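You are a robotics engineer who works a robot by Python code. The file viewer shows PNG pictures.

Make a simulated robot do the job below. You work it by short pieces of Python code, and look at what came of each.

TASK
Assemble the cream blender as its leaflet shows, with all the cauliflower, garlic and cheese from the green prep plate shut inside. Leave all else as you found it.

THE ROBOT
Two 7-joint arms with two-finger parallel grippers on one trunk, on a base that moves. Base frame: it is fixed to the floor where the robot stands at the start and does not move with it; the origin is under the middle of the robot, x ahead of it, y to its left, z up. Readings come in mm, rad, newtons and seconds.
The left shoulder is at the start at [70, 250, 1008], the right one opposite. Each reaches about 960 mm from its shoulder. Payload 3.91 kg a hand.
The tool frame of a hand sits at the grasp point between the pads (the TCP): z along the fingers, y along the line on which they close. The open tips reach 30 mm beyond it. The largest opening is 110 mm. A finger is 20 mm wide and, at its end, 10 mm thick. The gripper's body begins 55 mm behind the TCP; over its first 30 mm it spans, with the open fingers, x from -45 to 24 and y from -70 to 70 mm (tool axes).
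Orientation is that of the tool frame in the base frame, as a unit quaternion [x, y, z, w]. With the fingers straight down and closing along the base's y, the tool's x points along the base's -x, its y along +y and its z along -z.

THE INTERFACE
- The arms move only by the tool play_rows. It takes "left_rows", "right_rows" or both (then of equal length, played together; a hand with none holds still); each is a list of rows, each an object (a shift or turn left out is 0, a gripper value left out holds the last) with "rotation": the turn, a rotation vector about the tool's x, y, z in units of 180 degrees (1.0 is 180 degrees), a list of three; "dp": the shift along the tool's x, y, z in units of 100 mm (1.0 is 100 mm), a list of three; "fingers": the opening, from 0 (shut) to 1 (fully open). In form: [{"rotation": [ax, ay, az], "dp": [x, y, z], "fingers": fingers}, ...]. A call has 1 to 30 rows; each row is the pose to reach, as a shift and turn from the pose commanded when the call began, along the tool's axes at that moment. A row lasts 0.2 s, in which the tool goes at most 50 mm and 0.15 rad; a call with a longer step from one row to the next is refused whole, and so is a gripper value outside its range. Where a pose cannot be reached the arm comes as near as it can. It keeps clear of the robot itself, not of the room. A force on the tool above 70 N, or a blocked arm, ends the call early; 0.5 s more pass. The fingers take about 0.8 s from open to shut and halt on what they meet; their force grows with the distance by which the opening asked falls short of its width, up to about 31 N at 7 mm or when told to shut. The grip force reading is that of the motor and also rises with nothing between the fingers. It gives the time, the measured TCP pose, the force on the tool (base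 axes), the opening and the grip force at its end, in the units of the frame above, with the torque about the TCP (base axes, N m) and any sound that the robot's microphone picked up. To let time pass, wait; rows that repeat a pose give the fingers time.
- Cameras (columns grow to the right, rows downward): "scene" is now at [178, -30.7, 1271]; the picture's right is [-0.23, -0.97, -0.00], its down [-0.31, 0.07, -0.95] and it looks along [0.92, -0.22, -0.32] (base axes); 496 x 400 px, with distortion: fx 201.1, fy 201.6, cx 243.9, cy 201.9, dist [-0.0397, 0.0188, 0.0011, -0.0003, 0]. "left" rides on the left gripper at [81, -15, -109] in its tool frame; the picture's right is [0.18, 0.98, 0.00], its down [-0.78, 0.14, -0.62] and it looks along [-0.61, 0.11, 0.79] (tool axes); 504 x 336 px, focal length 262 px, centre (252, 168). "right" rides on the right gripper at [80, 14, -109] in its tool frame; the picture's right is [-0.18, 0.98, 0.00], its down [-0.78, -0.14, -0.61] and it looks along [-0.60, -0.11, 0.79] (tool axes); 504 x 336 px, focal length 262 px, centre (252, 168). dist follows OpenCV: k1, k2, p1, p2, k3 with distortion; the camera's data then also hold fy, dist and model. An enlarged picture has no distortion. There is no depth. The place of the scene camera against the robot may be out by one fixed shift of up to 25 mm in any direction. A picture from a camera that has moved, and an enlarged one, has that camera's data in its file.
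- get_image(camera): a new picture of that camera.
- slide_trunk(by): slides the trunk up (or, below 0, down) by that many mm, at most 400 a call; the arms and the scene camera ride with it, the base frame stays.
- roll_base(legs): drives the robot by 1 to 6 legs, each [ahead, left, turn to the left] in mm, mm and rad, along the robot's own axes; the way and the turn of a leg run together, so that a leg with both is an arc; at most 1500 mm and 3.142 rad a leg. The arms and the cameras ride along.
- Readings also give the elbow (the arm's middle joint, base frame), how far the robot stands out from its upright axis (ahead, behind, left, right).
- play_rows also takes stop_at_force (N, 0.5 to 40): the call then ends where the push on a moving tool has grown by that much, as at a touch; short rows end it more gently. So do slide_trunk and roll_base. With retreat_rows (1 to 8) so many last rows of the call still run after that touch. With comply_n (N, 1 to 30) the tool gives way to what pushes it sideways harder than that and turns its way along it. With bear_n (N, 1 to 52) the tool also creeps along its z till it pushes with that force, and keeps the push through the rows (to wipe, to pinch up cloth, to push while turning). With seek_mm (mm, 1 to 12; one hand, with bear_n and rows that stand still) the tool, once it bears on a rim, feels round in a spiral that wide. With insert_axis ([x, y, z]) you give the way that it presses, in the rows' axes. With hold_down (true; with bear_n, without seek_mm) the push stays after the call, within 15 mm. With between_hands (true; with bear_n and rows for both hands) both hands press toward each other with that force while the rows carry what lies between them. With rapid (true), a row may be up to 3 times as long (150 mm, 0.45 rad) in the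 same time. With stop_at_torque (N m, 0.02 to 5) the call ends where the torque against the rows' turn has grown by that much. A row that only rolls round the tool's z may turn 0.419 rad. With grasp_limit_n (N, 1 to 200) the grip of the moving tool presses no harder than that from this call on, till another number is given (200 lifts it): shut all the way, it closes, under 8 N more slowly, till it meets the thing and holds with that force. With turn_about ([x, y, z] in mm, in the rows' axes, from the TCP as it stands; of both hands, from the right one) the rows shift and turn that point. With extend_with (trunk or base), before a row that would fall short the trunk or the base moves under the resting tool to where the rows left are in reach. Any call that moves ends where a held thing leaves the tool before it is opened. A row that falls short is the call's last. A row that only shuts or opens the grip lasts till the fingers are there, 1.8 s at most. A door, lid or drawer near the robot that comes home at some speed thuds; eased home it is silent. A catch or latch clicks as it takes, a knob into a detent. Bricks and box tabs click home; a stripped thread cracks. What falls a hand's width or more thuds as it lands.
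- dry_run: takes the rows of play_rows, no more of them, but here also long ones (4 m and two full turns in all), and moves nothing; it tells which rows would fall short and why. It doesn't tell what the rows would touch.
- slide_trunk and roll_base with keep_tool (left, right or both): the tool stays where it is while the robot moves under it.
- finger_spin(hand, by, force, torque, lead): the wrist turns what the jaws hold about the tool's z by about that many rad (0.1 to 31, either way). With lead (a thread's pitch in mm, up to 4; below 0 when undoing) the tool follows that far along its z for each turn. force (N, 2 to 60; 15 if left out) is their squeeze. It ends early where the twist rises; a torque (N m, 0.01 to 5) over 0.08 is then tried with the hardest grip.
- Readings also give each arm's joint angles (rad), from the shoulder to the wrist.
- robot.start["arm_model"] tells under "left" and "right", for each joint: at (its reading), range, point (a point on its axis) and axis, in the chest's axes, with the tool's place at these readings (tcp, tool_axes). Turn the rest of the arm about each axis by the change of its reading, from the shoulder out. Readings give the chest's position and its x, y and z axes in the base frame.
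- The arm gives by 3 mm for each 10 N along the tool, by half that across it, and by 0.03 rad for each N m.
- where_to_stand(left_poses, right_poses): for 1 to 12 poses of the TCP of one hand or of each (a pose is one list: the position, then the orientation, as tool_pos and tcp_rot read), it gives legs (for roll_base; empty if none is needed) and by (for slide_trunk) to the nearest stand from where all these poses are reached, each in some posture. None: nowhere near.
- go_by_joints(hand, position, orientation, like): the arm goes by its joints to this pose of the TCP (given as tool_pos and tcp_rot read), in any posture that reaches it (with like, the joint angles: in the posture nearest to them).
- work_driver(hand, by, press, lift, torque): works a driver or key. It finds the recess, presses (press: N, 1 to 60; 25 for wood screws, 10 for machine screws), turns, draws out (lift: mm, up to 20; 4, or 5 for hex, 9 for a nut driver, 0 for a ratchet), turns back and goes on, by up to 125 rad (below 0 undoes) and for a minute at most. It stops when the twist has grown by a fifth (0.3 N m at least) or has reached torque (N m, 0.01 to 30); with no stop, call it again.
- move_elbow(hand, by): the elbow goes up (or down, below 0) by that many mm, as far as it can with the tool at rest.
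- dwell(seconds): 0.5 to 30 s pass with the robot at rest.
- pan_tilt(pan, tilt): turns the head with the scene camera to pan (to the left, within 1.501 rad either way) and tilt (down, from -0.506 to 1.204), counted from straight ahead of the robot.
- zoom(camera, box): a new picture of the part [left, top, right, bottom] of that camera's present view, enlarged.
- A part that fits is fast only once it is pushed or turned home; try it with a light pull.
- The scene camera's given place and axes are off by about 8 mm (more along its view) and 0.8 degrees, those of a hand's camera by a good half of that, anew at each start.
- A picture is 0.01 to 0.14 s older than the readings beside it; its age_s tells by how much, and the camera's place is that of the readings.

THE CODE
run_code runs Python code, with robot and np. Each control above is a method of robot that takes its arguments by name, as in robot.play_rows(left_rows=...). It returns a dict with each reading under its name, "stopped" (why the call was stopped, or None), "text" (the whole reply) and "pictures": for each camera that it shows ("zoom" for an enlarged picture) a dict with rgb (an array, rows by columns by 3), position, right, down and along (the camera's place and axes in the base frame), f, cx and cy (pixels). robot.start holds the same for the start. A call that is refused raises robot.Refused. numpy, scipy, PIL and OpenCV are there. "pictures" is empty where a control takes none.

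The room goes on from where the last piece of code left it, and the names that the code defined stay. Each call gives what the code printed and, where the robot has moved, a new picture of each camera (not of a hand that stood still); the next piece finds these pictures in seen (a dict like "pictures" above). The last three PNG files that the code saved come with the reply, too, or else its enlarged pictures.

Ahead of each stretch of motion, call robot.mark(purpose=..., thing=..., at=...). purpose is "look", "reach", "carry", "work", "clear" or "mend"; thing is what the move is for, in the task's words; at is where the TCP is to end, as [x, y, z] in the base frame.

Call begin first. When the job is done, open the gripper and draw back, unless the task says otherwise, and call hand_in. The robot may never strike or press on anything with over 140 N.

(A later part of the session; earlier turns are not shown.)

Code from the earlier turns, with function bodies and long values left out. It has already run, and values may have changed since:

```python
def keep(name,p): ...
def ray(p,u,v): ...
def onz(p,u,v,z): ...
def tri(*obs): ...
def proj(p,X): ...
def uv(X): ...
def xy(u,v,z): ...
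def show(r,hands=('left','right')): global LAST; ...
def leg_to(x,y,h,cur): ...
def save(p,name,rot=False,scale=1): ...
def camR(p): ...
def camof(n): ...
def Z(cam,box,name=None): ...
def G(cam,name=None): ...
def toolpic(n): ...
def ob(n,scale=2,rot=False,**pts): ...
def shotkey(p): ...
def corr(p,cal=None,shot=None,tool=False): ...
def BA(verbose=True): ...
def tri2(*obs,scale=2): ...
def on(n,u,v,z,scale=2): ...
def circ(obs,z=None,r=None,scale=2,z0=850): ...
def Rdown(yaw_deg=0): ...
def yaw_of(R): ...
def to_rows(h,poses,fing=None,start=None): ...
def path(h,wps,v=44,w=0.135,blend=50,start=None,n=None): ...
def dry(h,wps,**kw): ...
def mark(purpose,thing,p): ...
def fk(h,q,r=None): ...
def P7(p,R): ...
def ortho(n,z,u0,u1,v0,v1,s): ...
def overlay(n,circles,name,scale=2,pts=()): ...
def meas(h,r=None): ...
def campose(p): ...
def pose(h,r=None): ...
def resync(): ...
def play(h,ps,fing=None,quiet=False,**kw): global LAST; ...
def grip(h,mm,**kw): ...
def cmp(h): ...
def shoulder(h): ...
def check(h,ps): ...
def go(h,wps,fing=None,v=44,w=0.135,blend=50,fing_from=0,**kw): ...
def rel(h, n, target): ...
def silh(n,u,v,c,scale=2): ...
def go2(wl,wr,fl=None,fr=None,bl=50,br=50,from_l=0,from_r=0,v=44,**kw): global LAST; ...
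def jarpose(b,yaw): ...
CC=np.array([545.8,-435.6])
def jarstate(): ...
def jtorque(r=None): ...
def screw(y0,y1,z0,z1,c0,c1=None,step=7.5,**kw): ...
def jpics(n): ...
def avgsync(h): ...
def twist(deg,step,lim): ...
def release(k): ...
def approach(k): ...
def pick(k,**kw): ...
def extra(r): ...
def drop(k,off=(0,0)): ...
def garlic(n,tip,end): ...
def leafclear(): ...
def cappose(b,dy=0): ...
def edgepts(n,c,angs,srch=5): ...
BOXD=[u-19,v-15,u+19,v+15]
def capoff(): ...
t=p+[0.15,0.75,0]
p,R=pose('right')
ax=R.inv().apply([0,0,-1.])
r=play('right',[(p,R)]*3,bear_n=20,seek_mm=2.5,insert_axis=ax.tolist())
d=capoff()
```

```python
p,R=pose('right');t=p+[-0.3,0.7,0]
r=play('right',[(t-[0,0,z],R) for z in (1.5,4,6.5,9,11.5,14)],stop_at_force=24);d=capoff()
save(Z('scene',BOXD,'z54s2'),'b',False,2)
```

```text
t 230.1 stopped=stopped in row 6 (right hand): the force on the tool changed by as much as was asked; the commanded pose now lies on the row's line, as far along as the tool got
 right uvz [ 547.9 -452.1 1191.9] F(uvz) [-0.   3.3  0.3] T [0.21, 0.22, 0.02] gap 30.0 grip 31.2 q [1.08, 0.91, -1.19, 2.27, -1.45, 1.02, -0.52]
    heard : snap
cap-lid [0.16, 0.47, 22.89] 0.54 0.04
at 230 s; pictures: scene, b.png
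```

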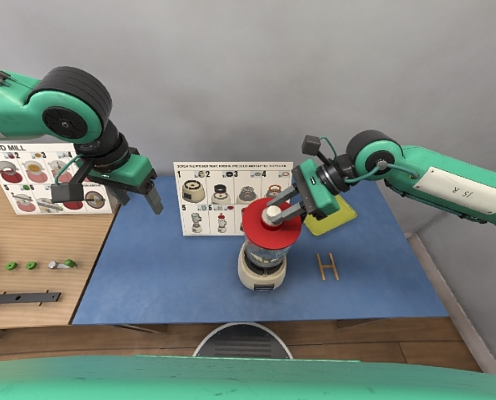

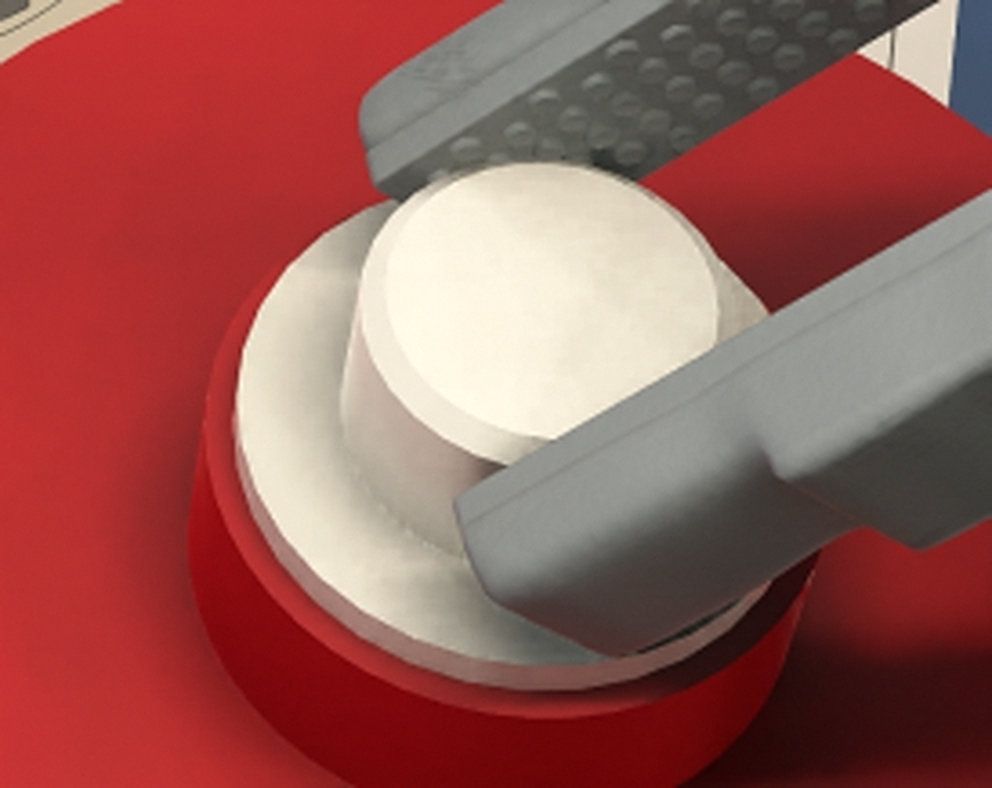

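```python
p,R=pose('right')
mark('work','check the cap with a light pull',p+[0,0,2])
r=play('right',[(p+[0,0.5,1.0*i],R) for i in range(1,6)],stop_at_force=4);d=capoff()
save(Z('scene',BOXD,'z55s2'),'b',False,2)
```

```text
t 231.4 stopped=stopped in row 4 (right hand): the force on the tool changed by as much as was asked; the commanded pose now lies on the row's line, as far along as the tool got
 right uvz [ 547.9 -452.5 1192.2] F(uvz) [ 0.3  1.3 -2.8] T [0.05, -0.01, 0.02] gap 30.0 grip 30.4 q [1.08, 0.91, -1.19, 2.28, -1.46, 1.03, -0.5]
cap-lid [-0.11, 0.21, 22.91] 0.88 0.05
at 231 s; pictures: scene, b.png
```

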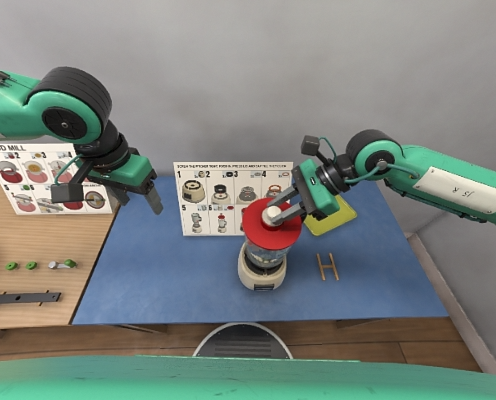

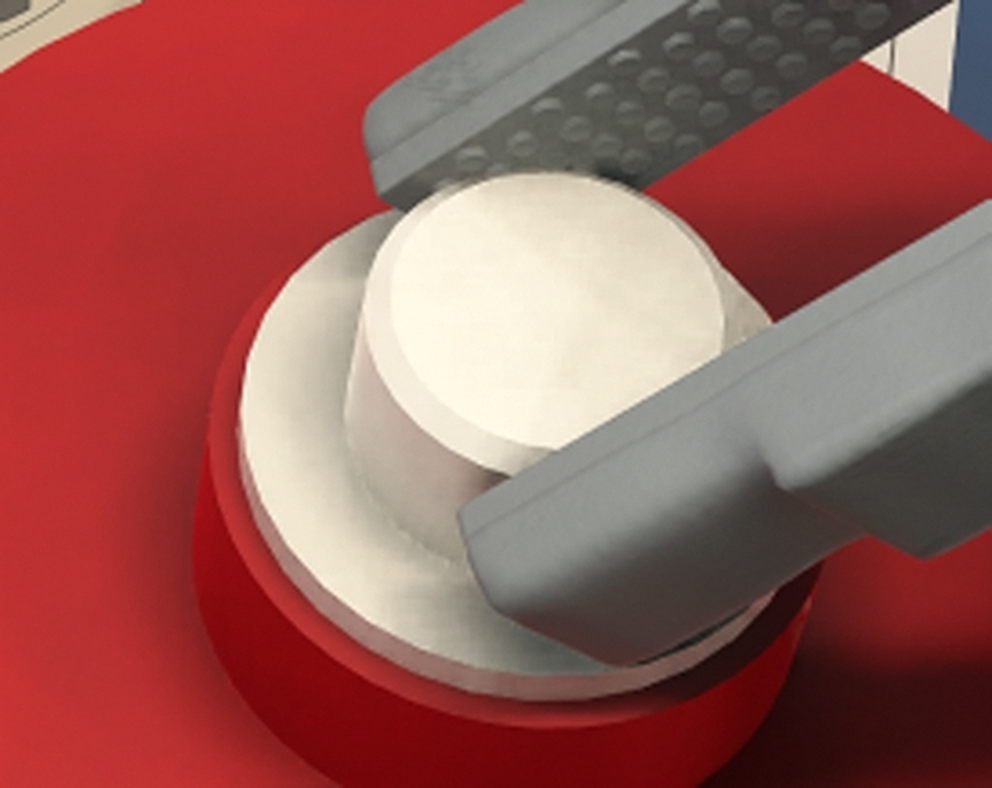

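```python
p,R=pose('right');e=np.array([575,-660,1240])
mark('clear','cap',e)
grip('right',64)
p,R=pose('right')
r=go('right',[(p+R.apply([0,0,-55]),R),(e,R)],blend=25)
u,v=proj(corr('s48'),xy(*CC,1000))[0]
save(Z('scene',[u-70,v-62,u+70,v+50],'zf1'),'a',False,2)
save(Z('right',[120,0,360,160],'zf2'),'b',False,2)
save(Z('left',[0,0,180,120],'zf3'),'c',False,2)
```

```text
t 231.9 stopped=None
 right uvz [ 546.7 -453.5 1191.1] F(uvz) [ 0.8  0.5 -0.2] T [-0.01, 0.01, 0.01] gap 64.4 grip 0.1 q [1.08, 0.91, -1.19, 2.28, -1.45, 1.04, -0.51]
  rows 7 wrist dist 363..422 
t 234.3 stopped=None
 right uvz [ 572.1 -662.8 1240.8] F(uvz) [ 0.1 -0.2  1.1] T [-0.01, -0.01, 0.02] gap 64.4 grip 0.1 q [1.01, 1.36, -0.96, 2.11, -0.95, 1.27, -1.1]
at 234 s; pictures: scene, right, a.png, b.png, c.png
```

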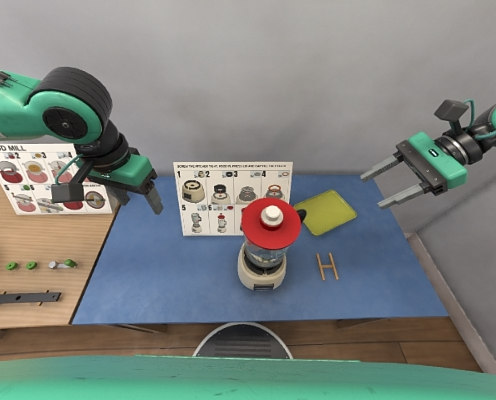

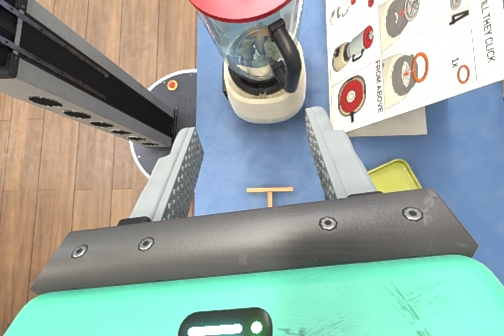

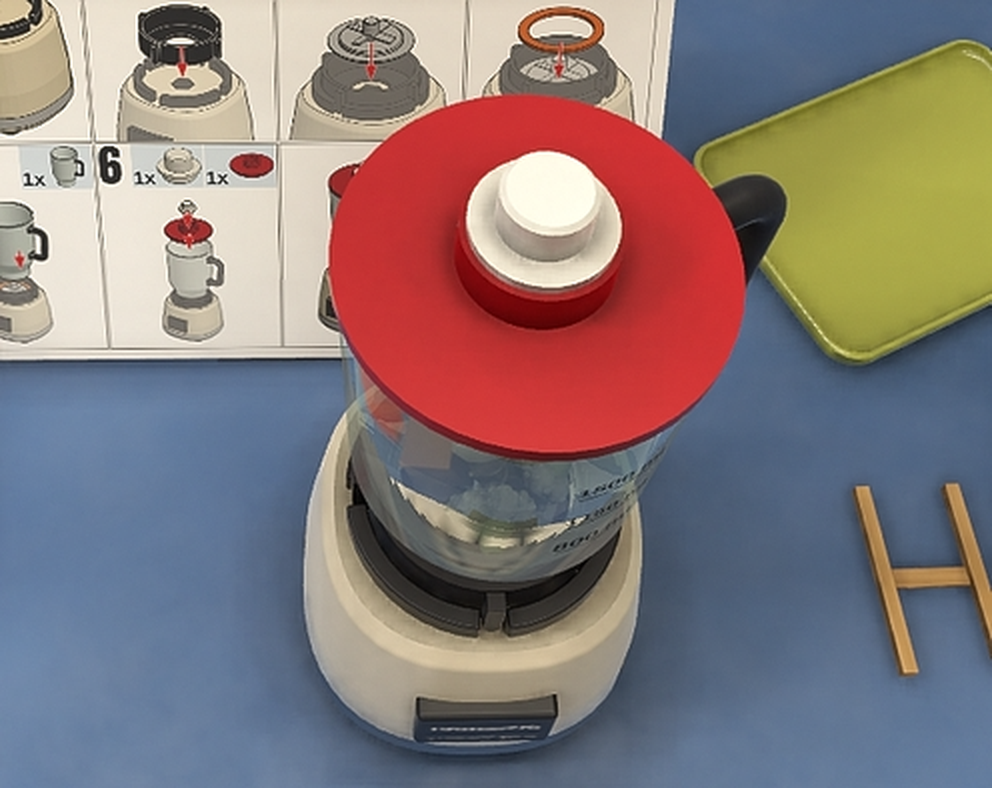

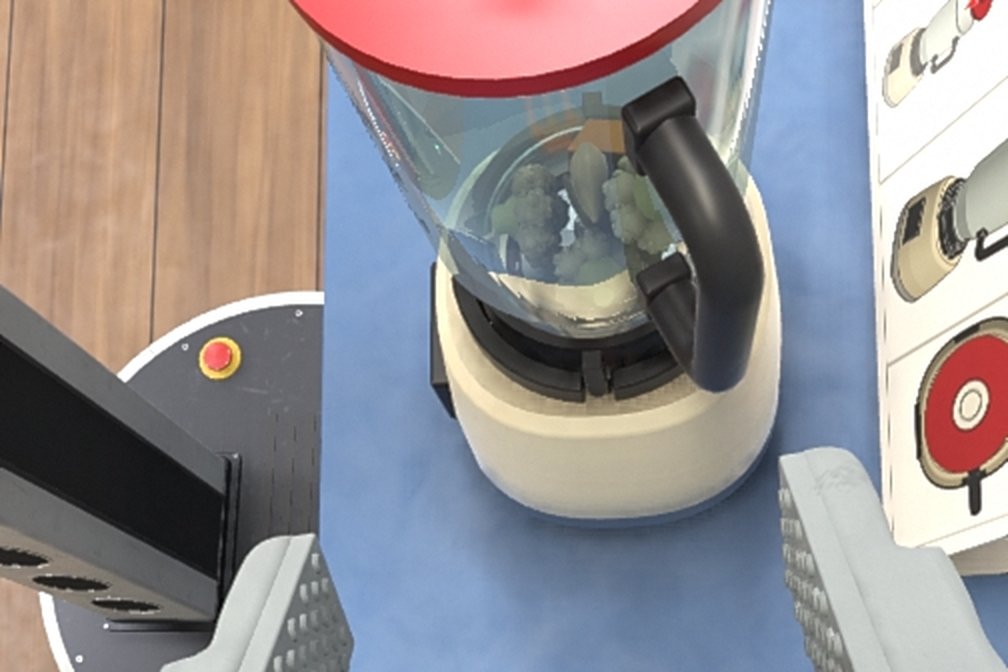

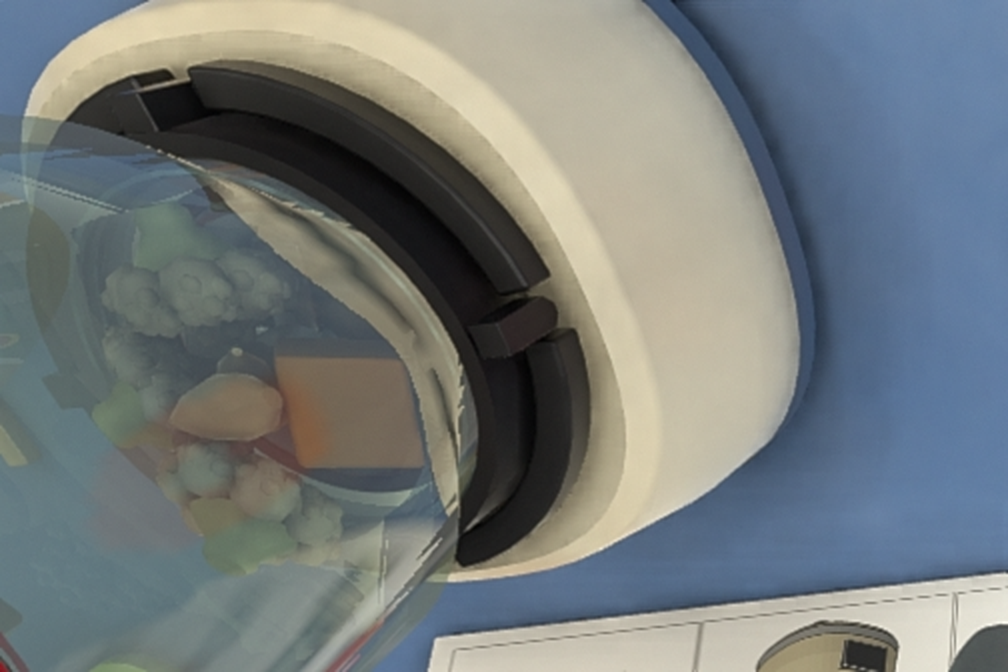

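Request:
hand_in()

```text
Handed in.
```

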